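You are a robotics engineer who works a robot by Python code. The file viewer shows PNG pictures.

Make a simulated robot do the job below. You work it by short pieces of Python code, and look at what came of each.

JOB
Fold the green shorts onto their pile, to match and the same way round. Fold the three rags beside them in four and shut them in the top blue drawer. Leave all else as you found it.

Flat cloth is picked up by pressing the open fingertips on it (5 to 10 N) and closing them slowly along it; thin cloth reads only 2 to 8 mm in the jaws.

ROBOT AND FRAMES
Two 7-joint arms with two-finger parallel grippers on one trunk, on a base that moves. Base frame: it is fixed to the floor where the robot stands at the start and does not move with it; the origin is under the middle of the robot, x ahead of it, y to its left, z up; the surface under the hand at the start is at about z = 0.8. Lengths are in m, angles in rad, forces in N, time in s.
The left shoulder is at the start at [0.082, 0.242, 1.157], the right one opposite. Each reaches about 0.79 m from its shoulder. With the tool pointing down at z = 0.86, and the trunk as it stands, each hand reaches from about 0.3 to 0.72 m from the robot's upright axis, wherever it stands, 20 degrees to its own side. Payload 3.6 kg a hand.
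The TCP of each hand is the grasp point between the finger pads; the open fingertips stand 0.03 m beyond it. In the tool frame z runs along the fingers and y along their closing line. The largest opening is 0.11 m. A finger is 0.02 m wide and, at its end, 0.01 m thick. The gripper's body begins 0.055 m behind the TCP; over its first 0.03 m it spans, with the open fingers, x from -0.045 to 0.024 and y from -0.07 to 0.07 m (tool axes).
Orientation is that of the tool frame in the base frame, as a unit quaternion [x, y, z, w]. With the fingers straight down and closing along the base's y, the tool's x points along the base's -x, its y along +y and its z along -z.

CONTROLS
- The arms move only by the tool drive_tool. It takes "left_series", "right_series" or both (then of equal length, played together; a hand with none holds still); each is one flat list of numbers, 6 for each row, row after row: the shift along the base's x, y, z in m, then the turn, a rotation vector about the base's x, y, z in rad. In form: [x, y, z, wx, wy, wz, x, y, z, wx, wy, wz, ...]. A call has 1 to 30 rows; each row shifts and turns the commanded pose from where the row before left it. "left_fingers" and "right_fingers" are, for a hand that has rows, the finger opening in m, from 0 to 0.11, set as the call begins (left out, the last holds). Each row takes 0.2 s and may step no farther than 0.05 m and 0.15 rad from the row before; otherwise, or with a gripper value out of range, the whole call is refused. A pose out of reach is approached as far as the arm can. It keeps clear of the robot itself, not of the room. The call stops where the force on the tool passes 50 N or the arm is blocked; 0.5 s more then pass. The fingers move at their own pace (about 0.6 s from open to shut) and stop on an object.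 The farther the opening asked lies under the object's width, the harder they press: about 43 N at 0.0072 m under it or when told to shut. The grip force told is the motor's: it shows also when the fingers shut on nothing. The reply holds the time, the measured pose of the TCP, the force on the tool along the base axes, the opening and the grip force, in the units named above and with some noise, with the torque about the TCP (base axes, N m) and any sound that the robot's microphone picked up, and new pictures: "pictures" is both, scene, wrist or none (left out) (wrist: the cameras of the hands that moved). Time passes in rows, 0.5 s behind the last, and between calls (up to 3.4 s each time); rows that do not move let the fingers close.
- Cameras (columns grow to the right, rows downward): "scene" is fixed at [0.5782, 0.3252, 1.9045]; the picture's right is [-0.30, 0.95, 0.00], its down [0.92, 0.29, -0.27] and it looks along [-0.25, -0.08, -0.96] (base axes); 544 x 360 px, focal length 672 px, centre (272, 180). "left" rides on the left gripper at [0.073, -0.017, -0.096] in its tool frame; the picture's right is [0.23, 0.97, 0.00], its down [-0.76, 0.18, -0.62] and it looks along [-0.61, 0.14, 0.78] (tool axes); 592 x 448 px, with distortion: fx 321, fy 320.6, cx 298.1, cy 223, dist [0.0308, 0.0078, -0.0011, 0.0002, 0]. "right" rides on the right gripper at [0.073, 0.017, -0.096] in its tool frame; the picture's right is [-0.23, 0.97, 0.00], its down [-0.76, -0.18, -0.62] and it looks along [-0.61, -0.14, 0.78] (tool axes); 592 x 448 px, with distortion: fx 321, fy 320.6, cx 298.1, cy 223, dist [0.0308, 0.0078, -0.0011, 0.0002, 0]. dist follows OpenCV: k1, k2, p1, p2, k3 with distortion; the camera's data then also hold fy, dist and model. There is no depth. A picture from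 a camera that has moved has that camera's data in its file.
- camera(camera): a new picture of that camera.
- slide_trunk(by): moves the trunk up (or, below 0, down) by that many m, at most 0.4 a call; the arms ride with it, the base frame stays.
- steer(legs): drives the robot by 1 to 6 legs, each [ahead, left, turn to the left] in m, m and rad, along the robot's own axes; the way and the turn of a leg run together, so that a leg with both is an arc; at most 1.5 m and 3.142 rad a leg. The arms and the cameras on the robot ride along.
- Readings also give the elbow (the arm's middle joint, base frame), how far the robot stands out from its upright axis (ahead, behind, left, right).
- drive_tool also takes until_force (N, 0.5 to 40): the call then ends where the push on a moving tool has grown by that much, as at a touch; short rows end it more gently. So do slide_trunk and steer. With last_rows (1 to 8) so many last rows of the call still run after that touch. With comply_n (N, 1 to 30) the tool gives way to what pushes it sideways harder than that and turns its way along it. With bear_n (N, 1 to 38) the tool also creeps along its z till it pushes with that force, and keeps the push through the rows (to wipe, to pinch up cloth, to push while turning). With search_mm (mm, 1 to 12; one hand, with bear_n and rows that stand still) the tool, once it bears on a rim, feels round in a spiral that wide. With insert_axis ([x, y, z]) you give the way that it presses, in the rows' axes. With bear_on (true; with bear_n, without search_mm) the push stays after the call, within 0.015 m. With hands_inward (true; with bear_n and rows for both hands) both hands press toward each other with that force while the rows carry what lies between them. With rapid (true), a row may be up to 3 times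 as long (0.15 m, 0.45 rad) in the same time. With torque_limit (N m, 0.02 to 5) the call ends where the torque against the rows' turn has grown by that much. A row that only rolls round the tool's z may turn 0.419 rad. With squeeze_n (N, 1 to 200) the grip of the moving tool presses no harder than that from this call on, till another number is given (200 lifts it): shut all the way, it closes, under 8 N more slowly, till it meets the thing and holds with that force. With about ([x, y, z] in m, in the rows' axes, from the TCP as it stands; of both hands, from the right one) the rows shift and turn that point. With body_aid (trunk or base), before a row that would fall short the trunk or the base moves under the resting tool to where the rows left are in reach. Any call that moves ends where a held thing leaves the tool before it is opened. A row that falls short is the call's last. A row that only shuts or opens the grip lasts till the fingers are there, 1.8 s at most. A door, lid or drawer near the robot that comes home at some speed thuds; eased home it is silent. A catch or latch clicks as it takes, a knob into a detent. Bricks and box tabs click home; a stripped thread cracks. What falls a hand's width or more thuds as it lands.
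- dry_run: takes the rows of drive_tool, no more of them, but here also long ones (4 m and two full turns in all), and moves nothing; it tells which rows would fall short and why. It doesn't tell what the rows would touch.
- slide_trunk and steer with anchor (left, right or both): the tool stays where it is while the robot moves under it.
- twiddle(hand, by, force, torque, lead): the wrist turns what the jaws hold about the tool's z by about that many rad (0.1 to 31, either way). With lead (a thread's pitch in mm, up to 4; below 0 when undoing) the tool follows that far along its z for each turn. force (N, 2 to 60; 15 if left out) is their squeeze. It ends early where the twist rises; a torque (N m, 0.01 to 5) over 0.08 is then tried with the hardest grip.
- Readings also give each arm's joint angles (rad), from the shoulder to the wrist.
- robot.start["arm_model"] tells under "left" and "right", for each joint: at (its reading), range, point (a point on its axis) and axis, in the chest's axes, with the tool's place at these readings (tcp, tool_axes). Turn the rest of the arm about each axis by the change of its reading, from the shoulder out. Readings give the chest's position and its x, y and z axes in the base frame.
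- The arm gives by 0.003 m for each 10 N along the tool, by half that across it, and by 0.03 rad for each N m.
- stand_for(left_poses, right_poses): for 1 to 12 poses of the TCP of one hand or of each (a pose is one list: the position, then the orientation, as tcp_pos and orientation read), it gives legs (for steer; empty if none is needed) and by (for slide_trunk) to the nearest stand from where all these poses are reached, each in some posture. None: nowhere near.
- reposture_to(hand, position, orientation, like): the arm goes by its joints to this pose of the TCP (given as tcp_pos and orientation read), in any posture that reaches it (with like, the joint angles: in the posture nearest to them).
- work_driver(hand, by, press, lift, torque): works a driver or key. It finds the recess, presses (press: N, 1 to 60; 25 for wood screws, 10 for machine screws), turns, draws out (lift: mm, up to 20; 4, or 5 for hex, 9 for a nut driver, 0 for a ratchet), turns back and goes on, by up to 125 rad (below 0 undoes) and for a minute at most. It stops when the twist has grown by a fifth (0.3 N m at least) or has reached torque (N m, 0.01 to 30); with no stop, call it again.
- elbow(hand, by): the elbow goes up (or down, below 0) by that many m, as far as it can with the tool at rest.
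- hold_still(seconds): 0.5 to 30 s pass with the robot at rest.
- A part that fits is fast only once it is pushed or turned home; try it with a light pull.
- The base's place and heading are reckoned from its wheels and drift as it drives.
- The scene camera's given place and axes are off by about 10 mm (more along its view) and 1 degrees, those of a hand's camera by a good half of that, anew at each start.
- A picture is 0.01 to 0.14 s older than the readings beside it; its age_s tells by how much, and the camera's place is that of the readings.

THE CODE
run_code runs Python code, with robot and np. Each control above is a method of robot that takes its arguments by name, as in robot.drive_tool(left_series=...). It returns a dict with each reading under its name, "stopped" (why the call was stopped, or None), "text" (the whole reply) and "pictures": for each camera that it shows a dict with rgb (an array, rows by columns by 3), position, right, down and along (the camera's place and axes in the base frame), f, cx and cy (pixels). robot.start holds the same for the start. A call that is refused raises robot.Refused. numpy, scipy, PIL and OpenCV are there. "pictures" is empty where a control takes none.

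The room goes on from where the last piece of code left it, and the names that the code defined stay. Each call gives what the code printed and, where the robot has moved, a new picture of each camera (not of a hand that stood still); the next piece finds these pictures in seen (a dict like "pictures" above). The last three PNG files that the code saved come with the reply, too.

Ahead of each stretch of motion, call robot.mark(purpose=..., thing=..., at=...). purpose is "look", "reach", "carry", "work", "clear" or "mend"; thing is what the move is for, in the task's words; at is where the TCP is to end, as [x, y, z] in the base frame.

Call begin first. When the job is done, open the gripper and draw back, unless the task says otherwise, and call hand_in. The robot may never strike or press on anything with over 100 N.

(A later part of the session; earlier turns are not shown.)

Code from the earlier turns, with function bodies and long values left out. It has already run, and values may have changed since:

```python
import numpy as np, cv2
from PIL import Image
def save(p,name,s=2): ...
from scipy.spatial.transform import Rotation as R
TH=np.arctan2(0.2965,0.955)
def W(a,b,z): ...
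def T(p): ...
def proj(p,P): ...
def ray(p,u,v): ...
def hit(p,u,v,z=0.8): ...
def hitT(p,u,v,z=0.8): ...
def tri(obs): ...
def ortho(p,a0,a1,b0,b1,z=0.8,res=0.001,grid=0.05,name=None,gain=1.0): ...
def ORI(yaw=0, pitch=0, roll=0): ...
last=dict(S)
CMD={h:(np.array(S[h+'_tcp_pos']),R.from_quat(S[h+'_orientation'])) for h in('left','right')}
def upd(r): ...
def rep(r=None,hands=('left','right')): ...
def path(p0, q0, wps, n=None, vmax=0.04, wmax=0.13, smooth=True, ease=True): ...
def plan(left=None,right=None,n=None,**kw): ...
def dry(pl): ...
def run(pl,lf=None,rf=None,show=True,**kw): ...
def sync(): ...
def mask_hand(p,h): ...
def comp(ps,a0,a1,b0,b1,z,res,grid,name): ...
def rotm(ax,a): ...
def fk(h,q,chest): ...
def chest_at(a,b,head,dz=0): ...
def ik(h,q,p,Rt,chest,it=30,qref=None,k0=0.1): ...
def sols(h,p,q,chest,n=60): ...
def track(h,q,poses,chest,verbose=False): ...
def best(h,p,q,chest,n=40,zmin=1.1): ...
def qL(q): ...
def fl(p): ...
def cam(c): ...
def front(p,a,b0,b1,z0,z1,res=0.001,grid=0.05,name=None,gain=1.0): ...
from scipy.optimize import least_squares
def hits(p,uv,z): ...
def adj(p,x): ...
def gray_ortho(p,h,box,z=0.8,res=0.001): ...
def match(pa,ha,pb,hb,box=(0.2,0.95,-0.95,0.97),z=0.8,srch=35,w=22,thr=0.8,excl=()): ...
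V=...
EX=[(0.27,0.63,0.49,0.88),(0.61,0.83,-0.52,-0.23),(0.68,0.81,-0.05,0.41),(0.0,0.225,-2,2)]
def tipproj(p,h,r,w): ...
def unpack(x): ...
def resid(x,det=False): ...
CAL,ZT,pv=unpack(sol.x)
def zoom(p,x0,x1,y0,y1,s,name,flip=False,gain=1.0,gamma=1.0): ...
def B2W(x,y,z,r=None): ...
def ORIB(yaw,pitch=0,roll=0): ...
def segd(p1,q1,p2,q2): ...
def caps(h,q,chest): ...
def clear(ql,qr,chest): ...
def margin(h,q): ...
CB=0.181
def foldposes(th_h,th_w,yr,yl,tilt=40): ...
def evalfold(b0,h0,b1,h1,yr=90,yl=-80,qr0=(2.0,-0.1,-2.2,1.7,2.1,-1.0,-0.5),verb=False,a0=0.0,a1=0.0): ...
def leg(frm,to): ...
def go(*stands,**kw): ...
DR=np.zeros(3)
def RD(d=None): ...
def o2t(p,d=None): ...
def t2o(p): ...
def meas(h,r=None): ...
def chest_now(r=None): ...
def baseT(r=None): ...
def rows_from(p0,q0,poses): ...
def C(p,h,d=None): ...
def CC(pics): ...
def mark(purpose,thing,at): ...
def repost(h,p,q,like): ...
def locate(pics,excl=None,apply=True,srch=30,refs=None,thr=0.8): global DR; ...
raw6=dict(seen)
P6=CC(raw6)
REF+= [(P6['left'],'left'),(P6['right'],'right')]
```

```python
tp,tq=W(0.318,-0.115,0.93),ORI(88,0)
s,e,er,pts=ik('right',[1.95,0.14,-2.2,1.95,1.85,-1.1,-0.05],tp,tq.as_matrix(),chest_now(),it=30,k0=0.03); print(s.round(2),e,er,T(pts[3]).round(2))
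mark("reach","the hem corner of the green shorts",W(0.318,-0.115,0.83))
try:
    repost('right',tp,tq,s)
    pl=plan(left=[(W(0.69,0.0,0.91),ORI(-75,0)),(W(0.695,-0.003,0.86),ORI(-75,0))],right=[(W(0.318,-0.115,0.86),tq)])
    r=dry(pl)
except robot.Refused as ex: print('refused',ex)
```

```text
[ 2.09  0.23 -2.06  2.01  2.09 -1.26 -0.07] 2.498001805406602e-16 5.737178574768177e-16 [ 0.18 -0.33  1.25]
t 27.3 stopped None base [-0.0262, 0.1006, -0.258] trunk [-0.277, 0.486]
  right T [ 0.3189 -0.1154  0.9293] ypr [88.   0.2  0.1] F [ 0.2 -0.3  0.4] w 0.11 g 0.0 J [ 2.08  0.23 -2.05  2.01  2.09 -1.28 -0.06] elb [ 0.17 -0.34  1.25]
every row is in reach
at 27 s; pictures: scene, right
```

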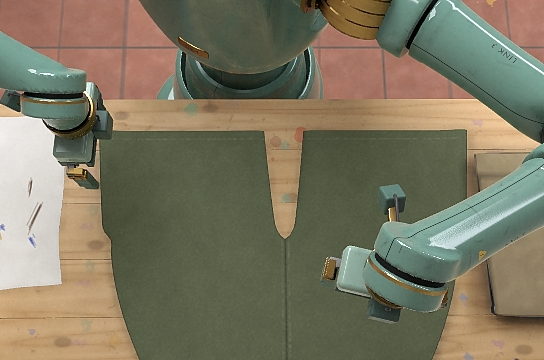

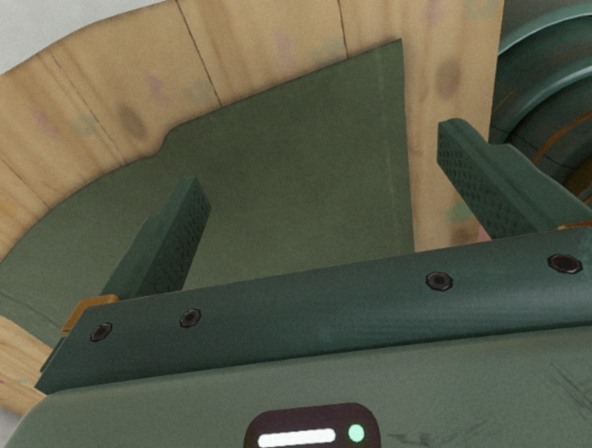

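```python
p=C(seen['right'],'right'); print(hitT(p,402,38,ZT+0.004),hitT(p,172,129,ZT+0.004))
pl=plan(left=[(W(0.69,0.0,0.90),ORI(-75,0)),(W(0.695,-0.002,0.848),ORI(-75,0))],right=[(W(0.308,-0.114,0.848),ORI(88,0))])
mark("reach","the right edge of the green shorts",W(0.695,-0.002,0.83))
r=run(pl,lf=0.05,rf=0.05,pictures='both'); P7=CC(r['pictures'])
def foot(p,h,im_box,name,z=None,res=0.0004,gain=1.3):
    z=ZT+0.004 if z is None else z
    im=ortho(p,*im_box,z=z,res=res,grid=0.02,gain=gain); pos,q=meas(h); w=last[h+'_width']
    for s in(-1,1):
        c=[T(pos+q.apply([x,s*(w/2+t),0.03])) for x,t in((.01,0),(.01,.01),(-.01,.01),(-.01,0))]
        cv2.polylines(im,[np.array([[(im_box[3]-v[1])/res,(im_box[1]-v[0])/res] for v in c]).astype(np.int32)],True,(255,0,0),1)
    Image.fromarray(im).save(name)
foot(P7['right'],'right',(0.22,0.42,-0.2,0.0),'o1.png'); foot(P7['left'],'left',(0.6,0.8,-0.1,0.1),'o2.png')
```

```text
[ 0.2547 -0.1348  0.8026] [ 0.422  -0.1217  0.8026]
t 30.8 stopped None base [-0.0263, 0.1006, -0.258] trunk [-0.277, 0.486]
  left T [ 0.6949 -0.0013  0.8494] ypr [-74.7  -0.1  -0.2] F [-0.  -0.1 -0.1] w 0.05 g 0.1 J [ 1.5   0.39 -1.48  0.74  1.94 -1.69  0.1 ] elb [0.5  0.19 1.09]
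  right T [ 0.3073 -0.1136  0.8481] ypr [88.  -0.1 -0.1] F [ 0.1 -0.3 -0.1] w 0.05 g 0.0 J [ 1.9   0.19 -2.15  1.98  1.82 -1.19  0.01] elb [ 0.19 -0.34  1.19]
at 31 s; pictures: scene, right, left, o1.png, o2.png
```

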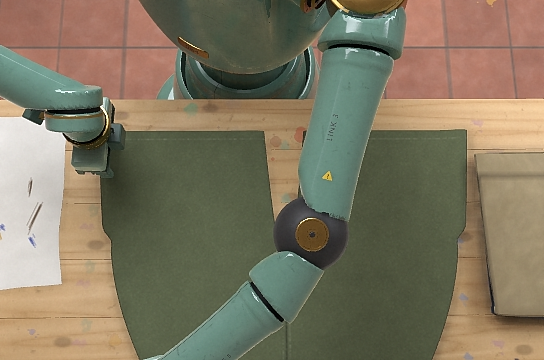

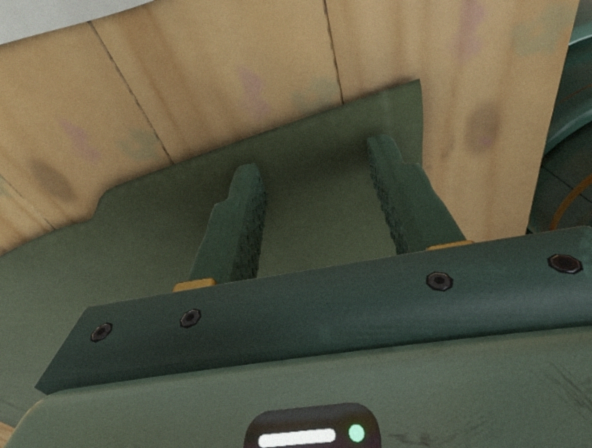

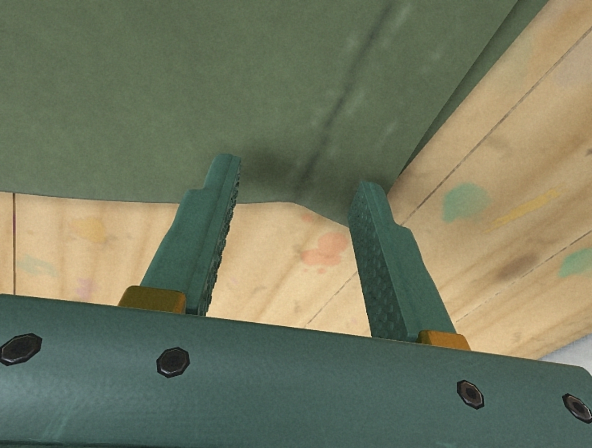

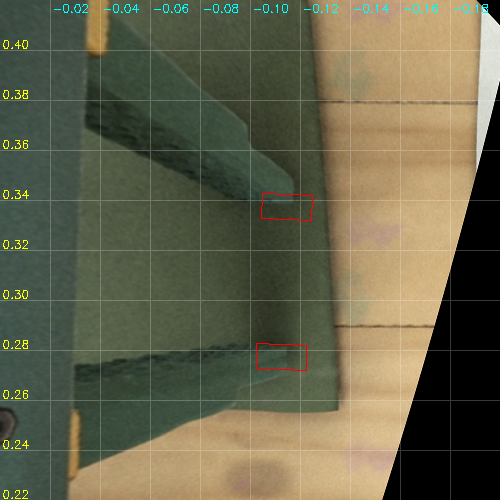

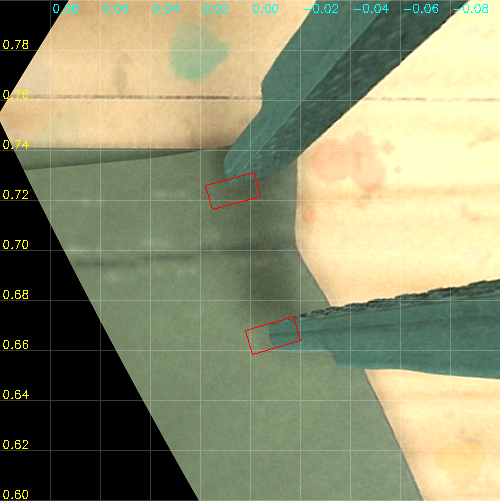

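```python
def still(hands,n,**kw):
    return run({h:[CMD[h]]*n for h in hands},**kw)
mark("reach","the right edge of the green shorts",W(0.695,-0.006,0.83))
pl=plan(left=[(W(0.695,-0.006,0.838),ORI(-75,0))],right=[(W(0.308,-0.115,0.838),ORI(88,0))],n=1)
run(pl,show=False)
r=still(('left','right'),5,bear_n=7,pictures='wrist'); print(r['text'])
```

```text
t 32.6 stopped None base [-0.0263, 0.1006, -0.258] trunk [-0.277, 0.486]
  left T [ 0.6945 -0.0058  0.8323] ypr [-74.7  -0.1   0.1] F [-0.2  1.7  7. ] w 0.05 g 0.0 J [ 1.48  0.34 -1.48  0.65  1.91 -1.64  0.04] elb [0.49 0.18 1.08]
  right T [ 0.3073 -0.1153  0.8311] ypr [88.  -0.1 -0.1] F [ 0.4 -0.8  8.7] w 0.05 g 0.0 J [ 1.86  0.19 -2.17  1.95  1.78 -1.17  0.01] elb [ 0.19 -0.34  1.18]
t: 32.6
left_tcp_pos: [0.6664, 0.1845, 0.8323]
left_orientation: [0.489, 0.873, 0.001, 0.0]
left_ft_force: [-0.7, 1.6, 7.0]
left_mean force: [0.02, 0.72, 2.41]
left_moment: [0.09, -0.05, 0.05]
left_width: 0.05
left_gripper_force: 0.0
left_joint angles: [1.475, 0.337, -1.478, 0.649, 1.908, -1.644, 0.045]
left_elbow: [0.4152, 0.3129, 1.083]
right_tcp_pos: [0.3251, -0.0287, 0.8311]
right_orientation: [0.789, -0.614, 0.001, 0.0]
right_ft_force: [0.6, -0.6, 8.7]
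right_mean force: [0.68, -0.23, 1.57]
right_moment: [-0.05, 0.22, 0.02]
right_width: 0.05
right_gripper_force: 0.0
right_joint angles: [1.857, 0.188, -2.166, 1.951, 1.777, -1.171, 0.009]
right_elbow: [0.2801, -0.2658, 1.18]
left joints allow a turn about the tool's z of: [2.967, -2.967]
right joints allow a turn about the tool's z of: [3.142, -2.967]
trunk travel left (down, up): [-0.277, 0.486]
robot x, y, heading: [-0.0263, 0.1006, -0.258]
stands out: [0.71, 0.27, 0.38, 0.35]
chest position: [0.0299, 0.0853, 1.1632]
chest axes: [[0.9535, -0.2498, -0.1687], [0.2534, 0.9674, 0.0001], [0.1632, -0.0429, 0.9857]]
at 33 s; pictures: scene, right, left
```

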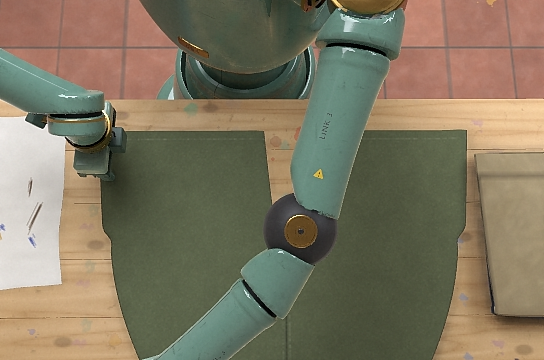

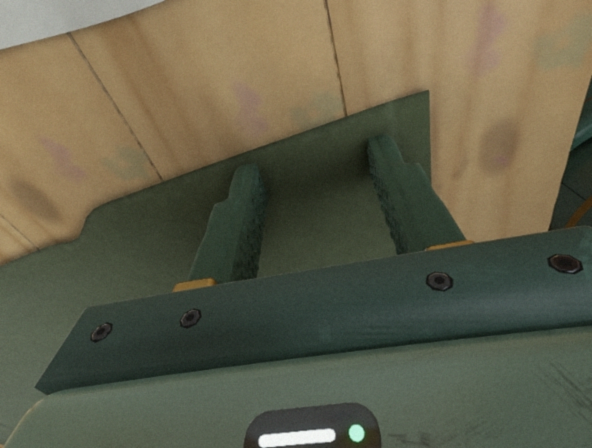

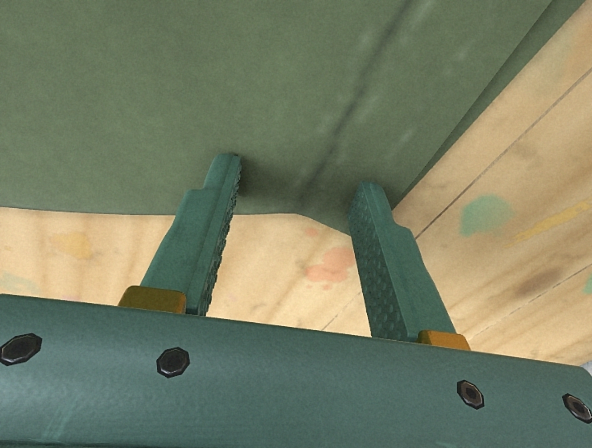

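```python
mark("work","pinch the right edge of the green shorts",CMD['left'][0])
def shiftrows(h,d,n,n0=0):
    p,q=CMD[h]; return [(p+np.asarray(d)*min(1,(i+1)/n),q) for i in range(n+n0)]
pl={'left':shiftrows('left',W(-0.010,-0.003,0),4,3),'right':shiftrows('right',W(0.010,0,0),4,3)}
r=run(pl,lf=0.0,rf=0.0,bear_n=7,squeeze_n=30,pictures='wrist')
zoom(r['pictures']['left'],150,450,80,320,3,'o1.png',gain=1.3); zoom(r['pictures']['right'],150,480,60,300,3,'o2.png',gain=1.6)
```

```text
t 34.4 stopped None base [-0.0263, 0.1006, -0.258] trunk [-0.277, 0.486]
  left T [ 0.6836 -0.0083  0.8324] ypr [-75.   -0.    0.3] F [-1.2  1.5  7.4] w 0.0047 g 32.7 J [ 1.47  0.38 -1.49  0.76  1.9  -1.65  0.11] elb [0.49 0.19 1.08]
  right T [ 0.3172 -0.1144  0.8309] ypr [88.1 -0.  -0.2] F [1.  1.8 7.4] w 0.0042 g 37.1 J [ 1.85  0.18 -2.15  1.91  1.8  -1.18 -0.03] elb [ 0.19 -0.33  1.18]
at 34 s; pictures: scene, right, left, o1.png, o2.png
```

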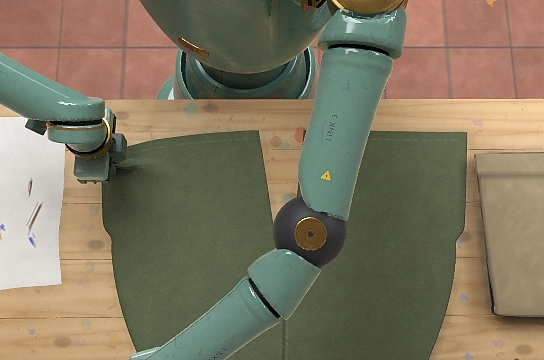

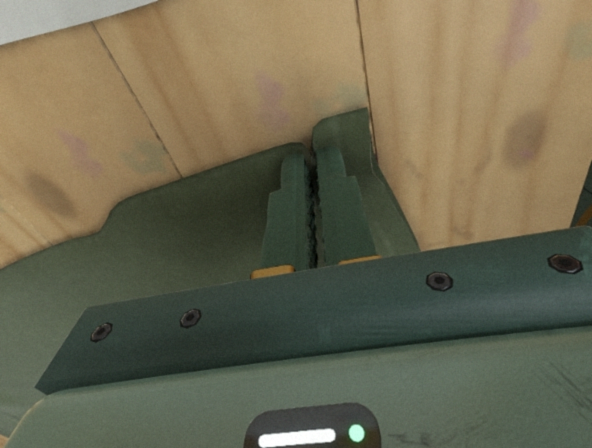

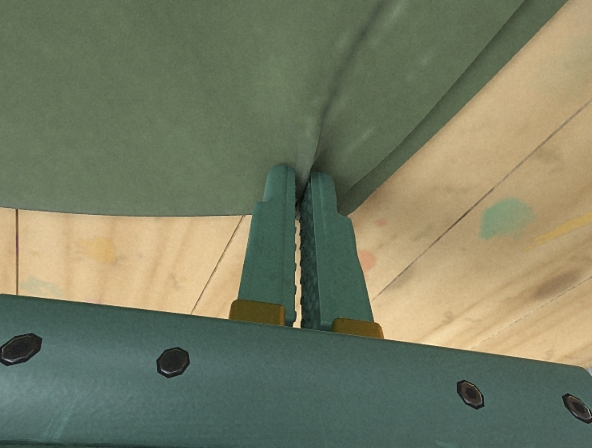

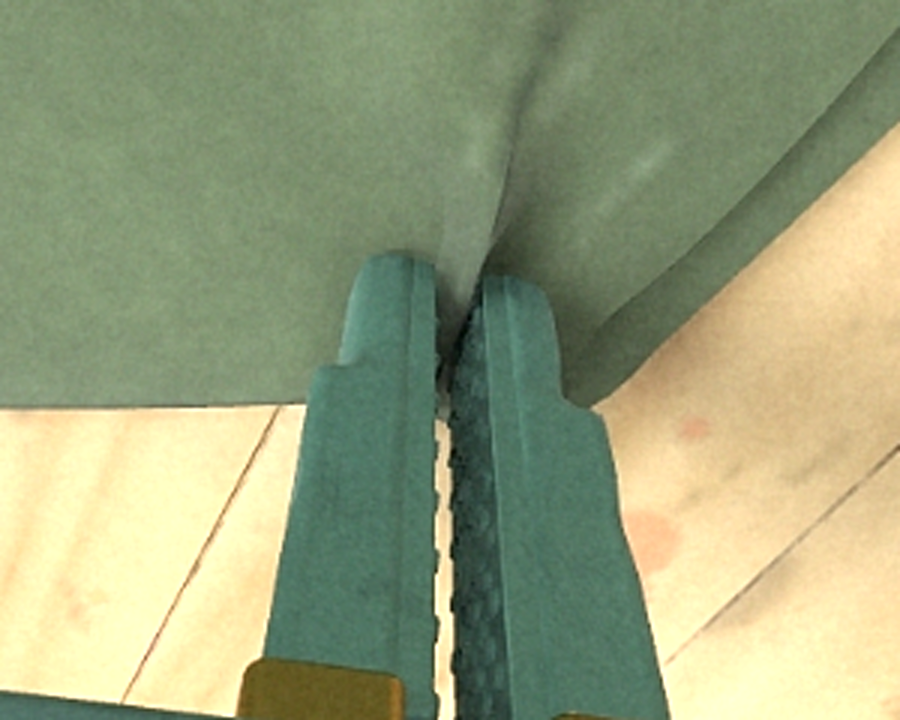

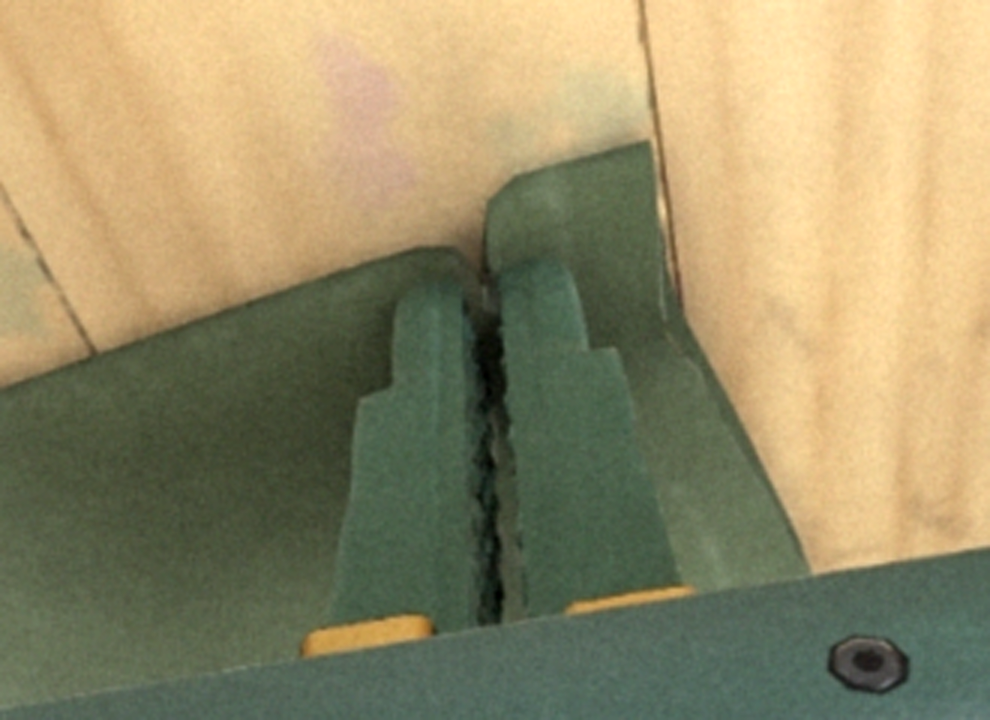

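```python
G0={h:meas(h) for h in('left','right')}
def rigid(frm,to):
    Rr=R.from_euler('z',np.radians(to[2]-frm[2])); f0,t0=W(frm[0],frm[1],0),W(to[0],to[1],0)
    return lambda pq:(Rr.apply(pq[0]-f0)+t0,Rr*pq[1])
def arcpose(h,th,da=0.0,k=0.94,tilt={'left':35,'right':0},yawadd=0):
    g=T(G0[h][0]); rad=CB-g[1]; t=np.radians(th); y={'left':-75-25*th/180,'right':88}[h]
    tl=tilt[h]*max(0,(th-50)/130)
    return W(g[0]+da,CB-rad*np.cos(t),g[2]+k*rad*np.sin(t)+0.012*th/180),ORI(y+yawadd,-np.sign(y)*tl)
def foldplan(st2):
    b0=baseT(); fw,bk=rigid(b0,st2),rigid(st2,b0); th={};da={}
    for h in G0:
        g=T(G0[h][0]); rad=CB-g[1]
        ths=np.arange(10,90,0.5); er=[abs(T(fw(arcpose(h,t))[0])[1]-(CB+rad*np.cos(np.radians(t)))) for t in ths]
        th[h]=ths[int(np.argmin(er))]; da[h]=(g[0]-T(fw(arcpose(h,th[h]))[0])[0])/2
    p1={h:[arcpose(h,th[h]*s,da[h]*s*s) for s in(0.04,0.14,0.3,0.48,0.66,0.82,0.94,1)] for h in G0}
    p2={h:[arcpose(h,180-(th[h]-8)*s-8,-da[h]*s*s,yawadd=(st2[2]-b0[2])*s) for s in(0.94,0.82,0.66,0.48,0.3,0.14,0.04,0)] for h in G0}
    return th,da,p1,p2,bk
for st2 in[(0.0,0.54,-40),(0.0,0.57,-43),(0.0,0.52,-38)]:
    th,da,p1,p2,bk=foldplan(st2); print(st2,th,da)
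    dry({h:p1[h]+[bk(x) for x in p2[h]] for h in G0})
```

```text
(0.0, 0.54, -40) {'left': np.float64(30.0), 'right': np.float64(49.0)} {'left': np.float64(0.014186794272841141), 'right': np.float64(0.014263419923198989)}
every row is in reach
(0.0, 0.57, -43) {'left': np.float64(31.0), 'right': np.float64(47.5)} {'left': np.float64(0.01956337980059747), 'right': np.float64(0.019433379124252054)}
every row is in reach
(0.0, 0.52, -38) {'left': np.float64(29.0), 'right': np.float64(50.5)} {'left': np.float64(0.01108342380167604), 'right': np.float64(0.01107569412214679)}
every row is in reach
at 34 s; pictures: scene
```

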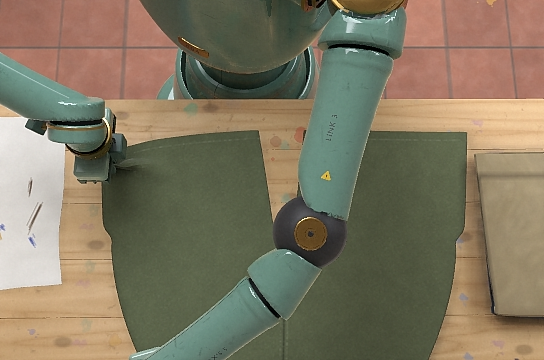

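```python
for st2 in[(0.0,0.49,-39),(0.0,0.51,-40),(0.0,0.54,-40)]:
    th,da,p1,p2,bk=foldplan(st2); print(st2,th,da)
    if 'every' in dry({h:p1[h]+[bk(x) for x in p2[h]] for h in G0})['text']: break
mark("work","fold the green shorts' right half over the left",arcpose('right',180)[0])
r=run(p1,pictures='both')
```

```text
(0.0, 0.49, -39) {'left': np.float64(40.0), 'right': np.float64(55.0)} {'left': np.float64(0.011215038606080474), 'right': np.float64(0.011127976314783294)}
every row is in reach
t 36.5 stopped None base [-0.0263, 0.1006, -0.258] trunk [-0.277, 0.486]
  left T [0.6952 0.036  0.9466] ypr [-80.3  -0.2  -0.5] F [-2.4  0.5 -0.2] w 0.0049 g 27.0 J [ 1.64  0.58 -1.44  1.01  2.1  -1.95  0.2 ] elb [0.51 0.24 1.13]
  right T [0.3288 0.0106 1.0593] ypr [88.  -0.3 -0.1] F [ 2.4 -0.5 -1.2] w 0.0044 g 27.4 J [ 2.33 -0.06 -1.77  1.8   2.55 -1.48  0.06] elb [ 0.19 -0.24  1.33]
at 37 s; pictures: scene, right, left
```

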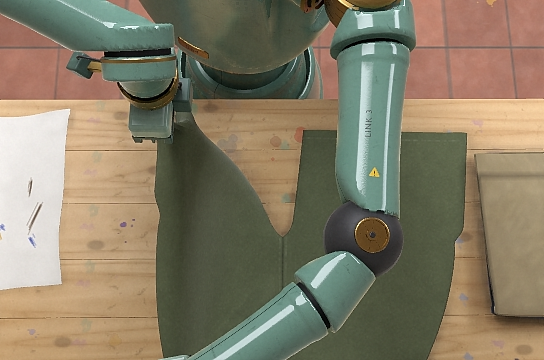

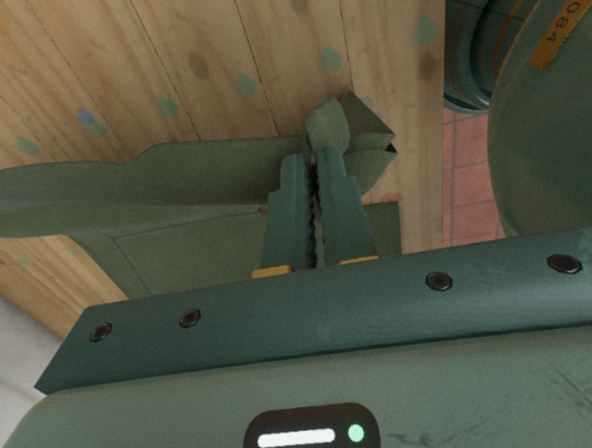

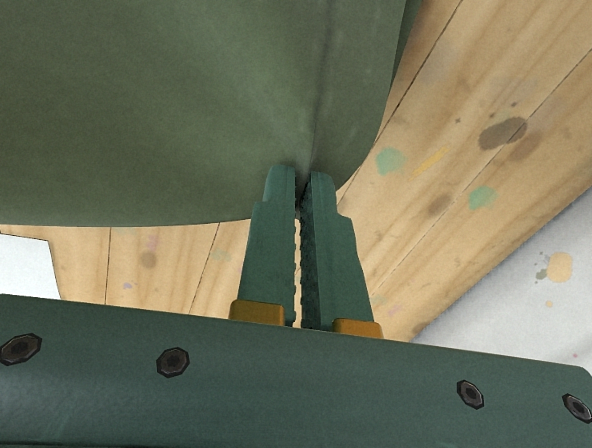

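```python
r=go(st2)
raw8={'scene':r['pictures']['scene'],'left':cam('left'),'right':cam('right')}
locate(raw8,excl=EX+[(0.2,0.8,-0.2,0.55)],apply=False,srch=20)
P8=CC(raw8); ortho(P8['scene'],0.15,0.7,-0.1,0.62,z=ZT+0.003,name='o1.png')
```

```text
legs [[-0.225, 0.311, -0.14]] base [ -0.006   0.492 -39.231]
t 41.0 stopped None base [-0.1453, 0.4675, -0.402] trunk [-0.276, 0.487]
  left T [0.6676 0.3185 0.9458] ypr [-88.7  -0.2  -0.5] F [-1.8  0.7  0.3] w 0.0049 g 26.0 J [ 1.64  0.58 -1.44  1.01  2.09 -1.95  0.2 ] elb [0.52 0.55 1.14]
  right T [0.3013 0.3472 1.0586] ypr [79.6 -0.2  0. ] F [ 2.2 -0.1 -1.5] w 0.0044 g 26.8 J [ 2.33 -0.06 -1.77  1.8   2.55 -1.48  0.06] elb [0.13 0.12 1.33]
n 11 inl 6 shift [0.0144 0.0029 0.    ] deg 0.63 at [0.62 0.49 0.  ]
   right 10 [0.0145 0.0047 0.    ]
   left 1 [0.0012 0.003  0.    ]
at 41 s; pictures: scene, right, left, o1.png
```

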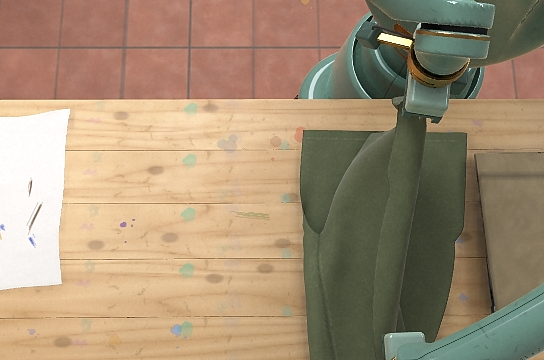

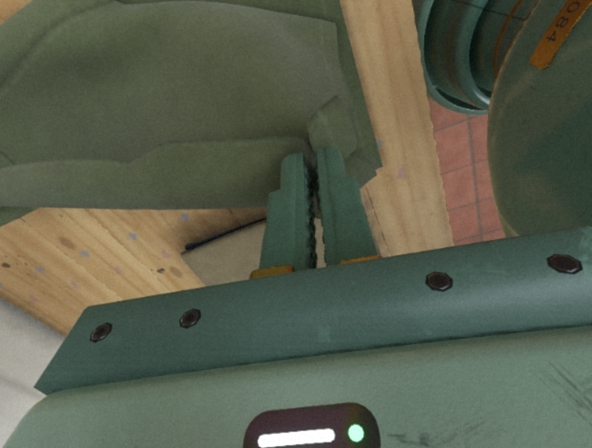

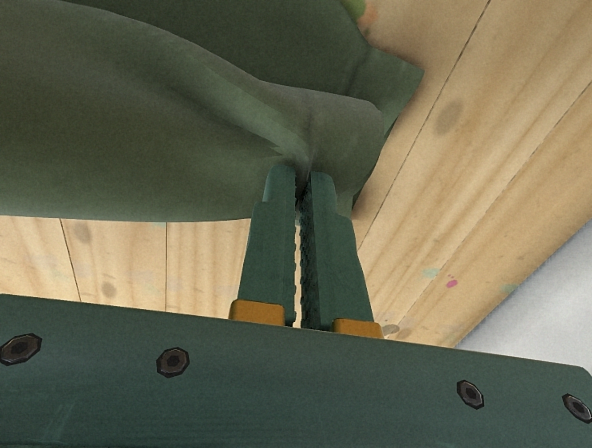

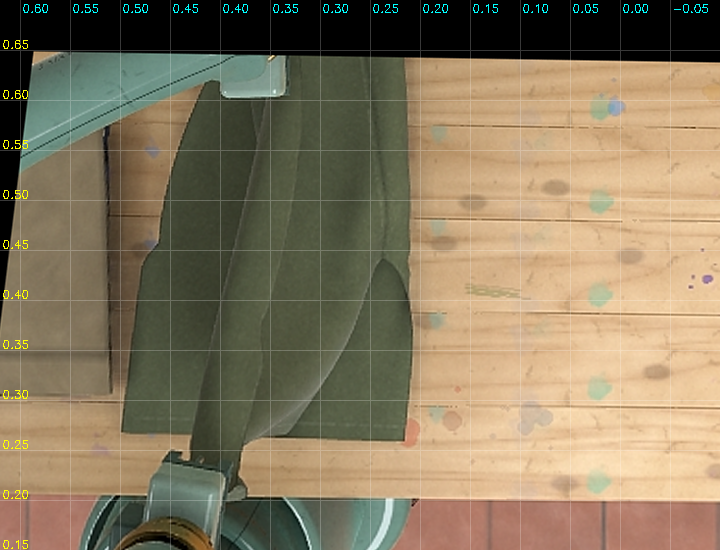

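```python
REF.append((P8['scene'],'scene'))
a=ortho(P8['right'],0.15,0.9,0.2,0.8,z=ZT,gain=1.3); b=ortho(REF[2][0],0.15,0.9,0.2,0.8,z=ZT)
Image.fromarray(np.hstack([a,b])).save('o1.png')
a=ortho(P8['left'],0.55,1.0,-0.1,0.45,z=ZT,gain=1.0); b=ortho(P6['left'],0.55,1.0,-0.1,0.45,z=ZT)
Image.fromarray(np.hstack([a,b])).save('o2.png')
```

```text
at 41 s; pictures: o1.png, o2.png
```

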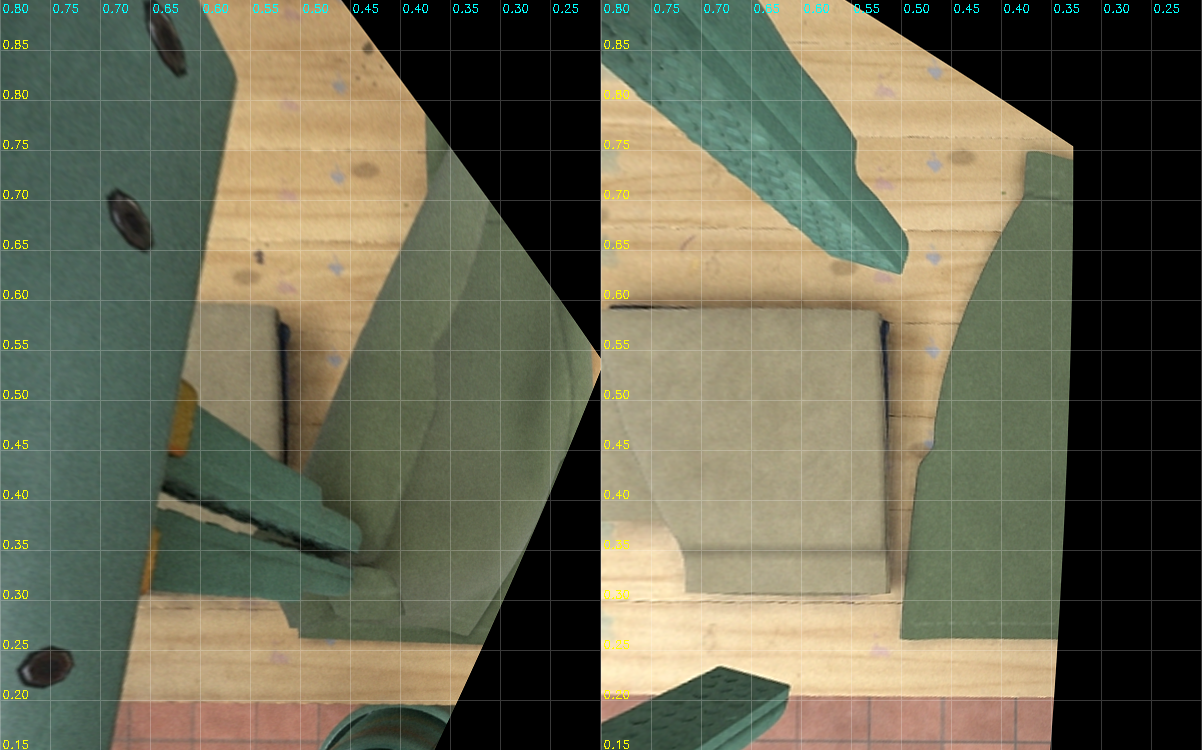

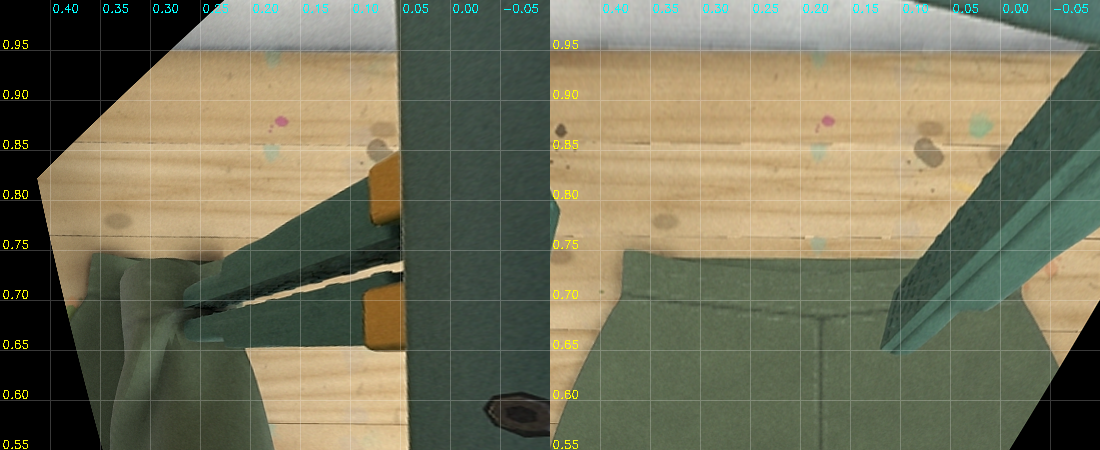

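```python
DR[:2]+=W(0.002,0.003,0)[:2]; sync()
pl=plan(left=[(W(0.674,0.315,0.90),ORI(-92,12)),(W(0.680,0.335,0.868),ORI(-97,30))],
        right=[(W(0.312,0.385,0.98),ORI(84,0)),(W(0.320,0.445,0.885),ORI(88,0))],vmax=0.03)
r=dry(pl)
if 'every' in r['text']:
    r=run(pl,pictures='both'); P9=CC(r['pictures']); ortho(P9['scene'],0.15,0.7,-0.1,0.62,z=ZT+0.003,name='o1.png')
```

```text
every row is in reach
t 43.4 stopped None base [-0.1453, 0.4672, -0.402] trunk [-0.276, 0.487]
  left T [0.6797 0.3352 0.8686] ypr [-97.1  29.8  -0.2] F [-1.3  1.3  0.4] w 0.0047 g 25.4 J [ 1.26  0.8  -1.14  1.16  1.99 -1.33 -0.44] elb [0.51 0.64 1.06]
  right T [0.3204 0.4448 0.885 ] ypr [87.9 -0.3  0. ] F [ 2.1 -1.3  0.1] w 0.0044 g 26.7 J [ 1.85 -0.41 -1.91  1.58  2.07 -1.42  0.14] elb [0.21 0.19 1.18]
at 43 s; pictures: scene, right, left, o1.png
```

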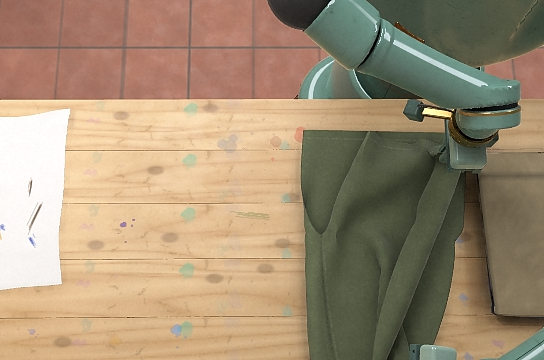

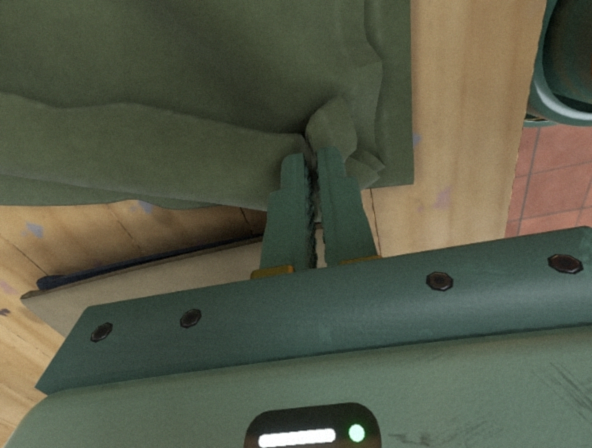

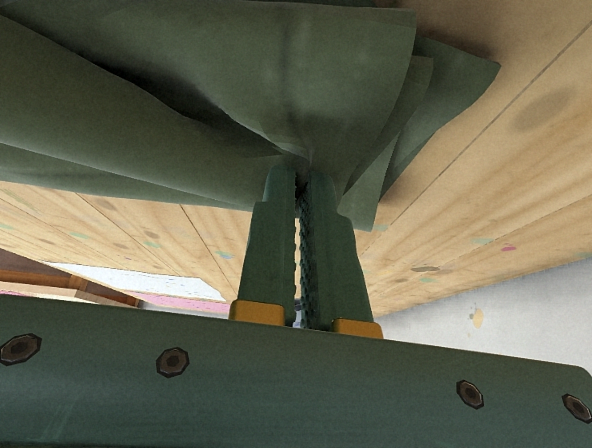

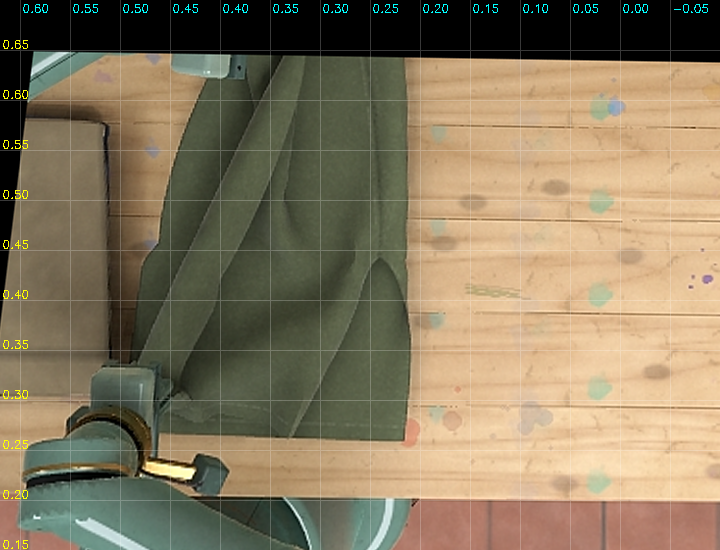

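```python
def tip(a,b,z,q): return (W(a,b,z)-q.apply([0,0,0.03]),q)
def tipT(h): p,q=meas(h); return T(p+q.apply([0,0,0.03]))
pl=plan(left=[tip(0.679,0.26,0.915,ORI(-95,42)),tip(0.678,0.158,0.98,ORI(-90,52))],
        right=[tip(0.319,0.32,0.985,ORI(88,0)),tip(0.318,0.168,1.088,ORI(88,0))],vmax=0.035)
r=dry(pl)
if 'every' in r['text']:
    mark("mend","the green shorts' right half",pl['right'][-1][0])
    r=run(pl,pictures='both'); P10=CC(r['pictures']); ortho(P10['scene'],0.15,0.7,-0.1,0.62,z=ZT+0.003,name='o1.png')
```

```text
every row is in reach
t 46.9 stopped None base [-0.1453, 0.4672, -0.402] trunk [-0.276, 0.487]
  left T [0.6778 0.1815 0.9985] ypr [-89.8  52.    0. ] F [0.4 0.5 0.9] w 0.0047 g 25.6 J [ 1.42  0.55 -1.05  1.01  1.95 -1.1  -0.35] elb [0.51 0.55 1.09]
  right T [0.317  0.1685 1.1185] ypr [87.9 -0.2  0. ] F [ 0.6 -0.3 -0.9] w 0.0044 g 26.6 J [ 2.19  0.34 -1.65  1.67  2.63 -1.95 -0.26] elb [0.06 0.01 1.29]
at 47 s; pictures: scene, right, left, o1.png
```

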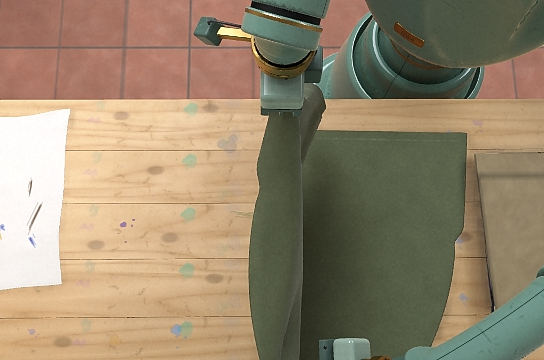

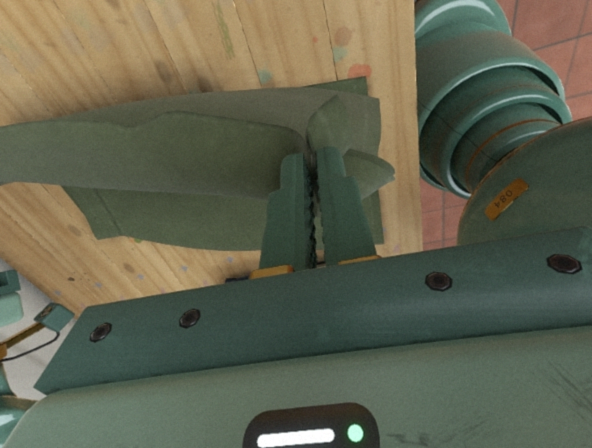

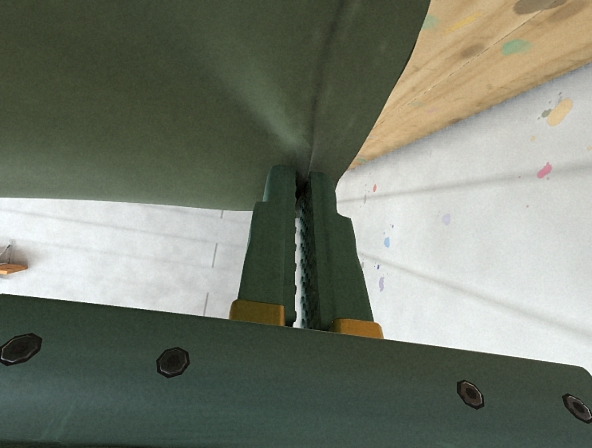

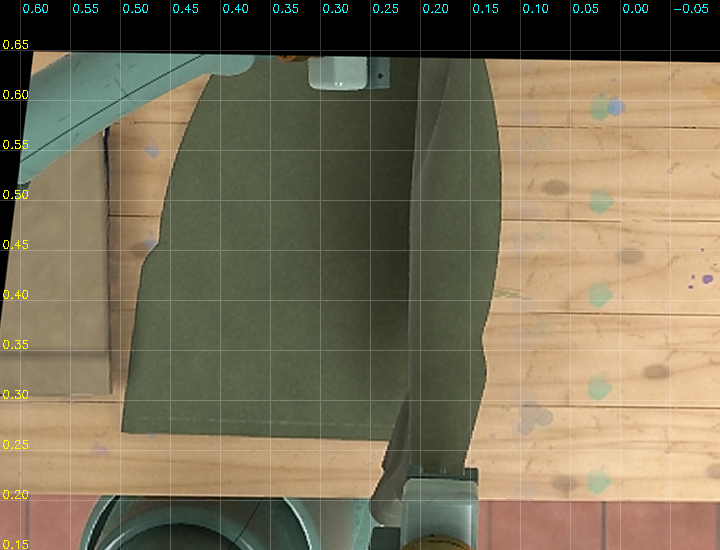

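```python
mark("work","fold the green shorts' right half over the left",W(0.32,0.465,0.845))
pl=plan(left=[tip(0.678,0.195,0.8+0.152,ORI(-91,52)),tip(0.679,0.27,0.8+0.085,ORI(-94,50))],
        right=[tip(0.318,0.225,0.8+0.238,ORI(88,0)),tip(0.318,0.35,0.8+0.125,ORI(88,0))],vmax=0.028)
r=dry(pl)
if 'every' in r['text']:
    r=run(pl,pictures='both'); P11=CC(r['pictures']); ortho(P11['scene'],0.15,0.7,-0.1,0.62,z=ZT+0.003,name='o1.png',gain=1.3)
```

```text
every row is in reach
t 49.8 stopped None base [-0.1453, 0.4672, -0.402] trunk [-0.276, 0.487]
  left T [0.6805 0.2932 0.9041] ypr [-93.5  50.1  -0.4] F [ 0.4 -0.1  1.1] w 0.0047 g 25.4 J [ 1.14  0.78 -0.94  1.17  2.08 -1.1  -0.62] elb [0.51 0.64 1.04]
  right T [0.3167 0.3509 0.9558] ypr [87.9 -0.1 -0.1] F [ 0.7 -0.2 -0.2] w 0.0044 g 27.1 J [ 1.93 -0.09 -1.77  1.78  2.18 -1.58  0.09] elb [0.17 0.1  1.21]
at 50 s; pictures: scene, right, left, o1.png
```

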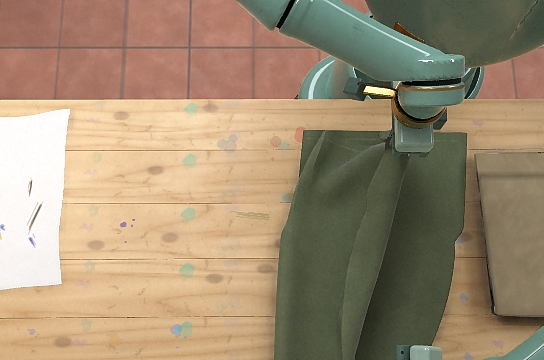

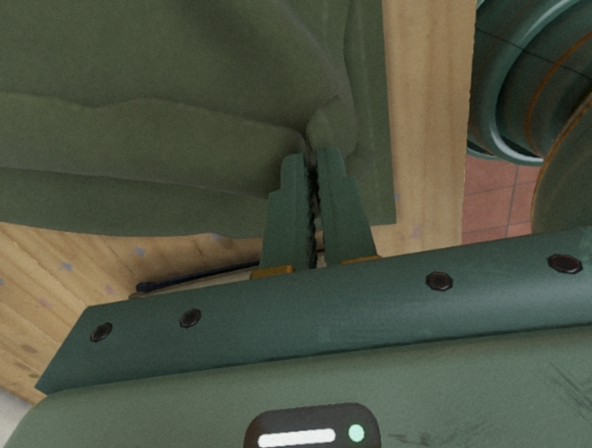

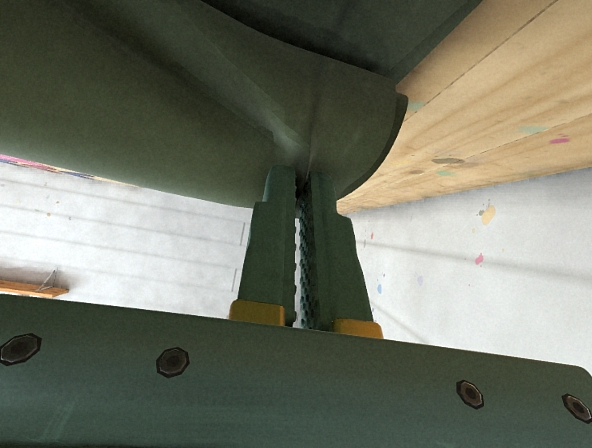

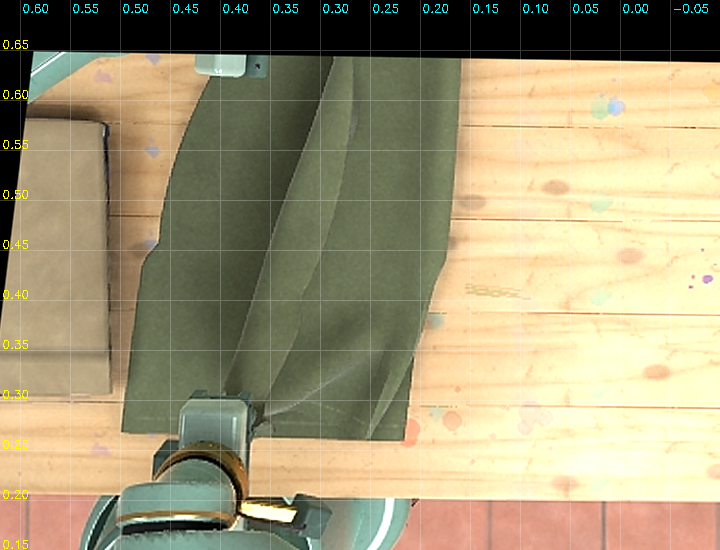

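```python
pl=plan(left=[tip(0.682,0.338,0.8+0.024,ORI(-98,45))],right=[tip(0.322,0.466,0.8+0.026,ORI(90,-6))],vmax=0.028)
r=dry(pl)
if 'every' in r['text']:
    r=run(pl,pictures='both'); P12=CC(r['pictures']); ortho(P12['scene'],0.15,0.7,-0.1,0.62,z=ZT+0.003,name='o1.png',gain=1.3)
```

```text
right hand would fall short: row 7, 8 (row 7: joint 2 at its end (1 is at the shoulder); short by 0.006 m and 0.0 rad; no clear posture reaches the last pose from here; it does with the base 0.0 m ahead and 0.1 to the left; it does with the tool turned by [0.07, -0.244, 0.035] rad about the base axes; with body_aid the robot looks for a place from which the rows are in reach)
at 50 s; pictures: scene
```

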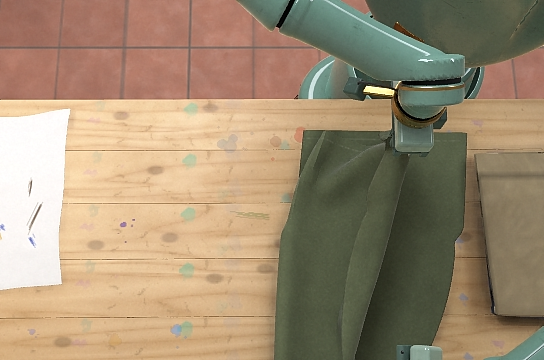

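```python
for pit in(0,3,6):
    pl=plan(left=[tip(0.682,0.338,0.8+0.024,ORI(-98,45))],right=[tip(0.322,0.466,0.8+0.026,ORI(90,pit))],vmax=0.028)
    r=dry(pl)
    if 'every' in r['text']:
        r=run(pl,pictures='both'); P12=CC(r['pictures']); ortho(P12['scene'],0.15,0.7,-0.1,0.62,z=ZT+0.003,name='o1.png',gain=1.3); break
```

```text
every row is in reach
t 51.9 stopped None base [-0.1453, 0.4672, -0.402] trunk [-0.276, 0.487]
  left T [0.6842 0.3593 0.8452] ypr [-98.5  44.8   0.1] F [-1.8  1.2  0.8] w 0.0047 g 26.1 J [ 1.05  0.85 -0.95  1.11  2.18 -1.18 -0.82] elb [0.5  0.67 1.03]
  right T [0.3222 0.4667 0.8564] ypr [89.7 -0.2 -0.1] F [ 3.  -2.3  0.5] w 0.0044 g 27.4 J [ 1.48 -0.41 -1.77  1.49  1.88 -1.76  0.24] elb [0.2  0.2  1.09]
at 52 s; pictures: scene, right, left, o1.png
```

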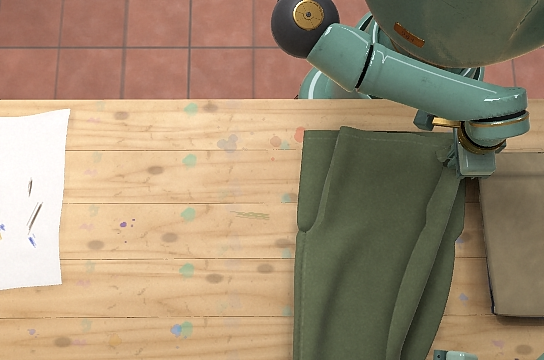

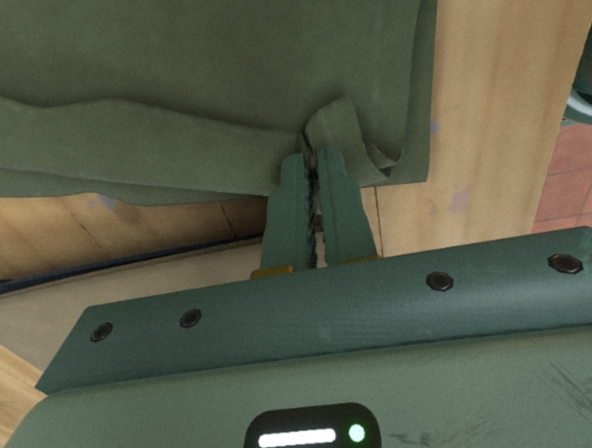

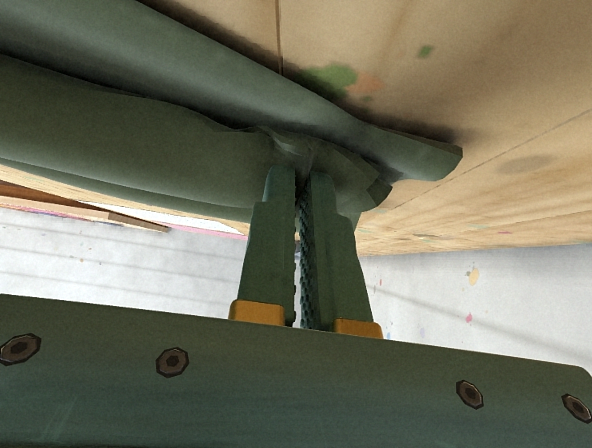

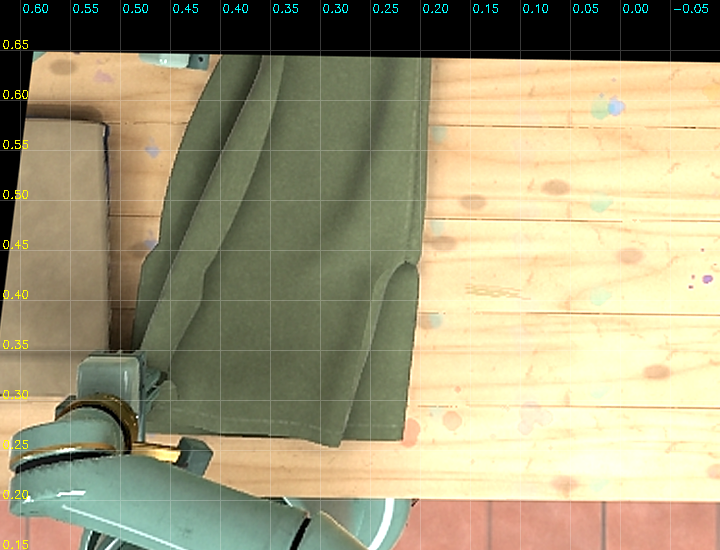

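```python
up=plan(left=[tip(0.678,0.255,0.8+0.095,ORI(-94,50)),tip(0.678,0.16,0.8+0.178,ORI(-90,52))],
        right=[tip(0.319,0.33,0.8+0.15,ORI(88,0)),tip(0.318,0.168,0.8+0.285,ORI(88,0))],vmax=0.045)
keep=dict(CMD); CMD.update({h:up[h][-1] for h in up})
dn=plan(left=[tip(0.678,0.19,0.8+0.153,ORI(-91,52)),tip(0.678,0.262,0.8+0.085,ORI(-94,50)),tip(0.678,0.305,0.8+0.026,ORI(-97,47))],
        right=[tip(0.318,0.205,0.8+0.245,ORI(88,0)),tip(0.318,0.335,0.8+0.122,ORI(88,0)),tip(0.318,0.42,0.8+0.028,ORI(88,0))],vmax=0.03)
CMD.update(keep); pl={h:up[h]+dn[h] for h in up}; print(len(pl['left']))
r=dry(pl)
if 'every' in r['text']:
    mark("mend","the green shorts' right half",pl['right'][-1][0])
    r=run(pl,pictures='both'); P12=CC(r['pictures']); ortho(P12['scene'],0.15,0.7,-0.1,0.62,z=ZT+0.003,name='o1.png',gain=1.3)
```

```text
25
every row is in reach
t 57.6 stopped None base [-0.1453, 0.4672, -0.402] trunk [-0.276, 0.487]
  left T [0.6802 0.3268 0.8469] ypr [-96.8  47.1  -0.1] F [-0.7  0.9  0.7] w 0.0047 g 25.6 J [ 1.06  0.79 -0.93  1.09  2.13 -1.13 -0.79] elb [0.5  0.65 1.02]
  right T [0.3167 0.4203 0.8586] ypr [88.1 -0.1 -0.1] F [ 1.7 -0.8  0.2] w 0.0044 g 26.8 J [ 1.5  -0.27 -1.75  1.62  1.88 -1.78  0.25] elb [0.19 0.15 1.08]
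at 58 s; pictures: scene, right, left, o1.png
```

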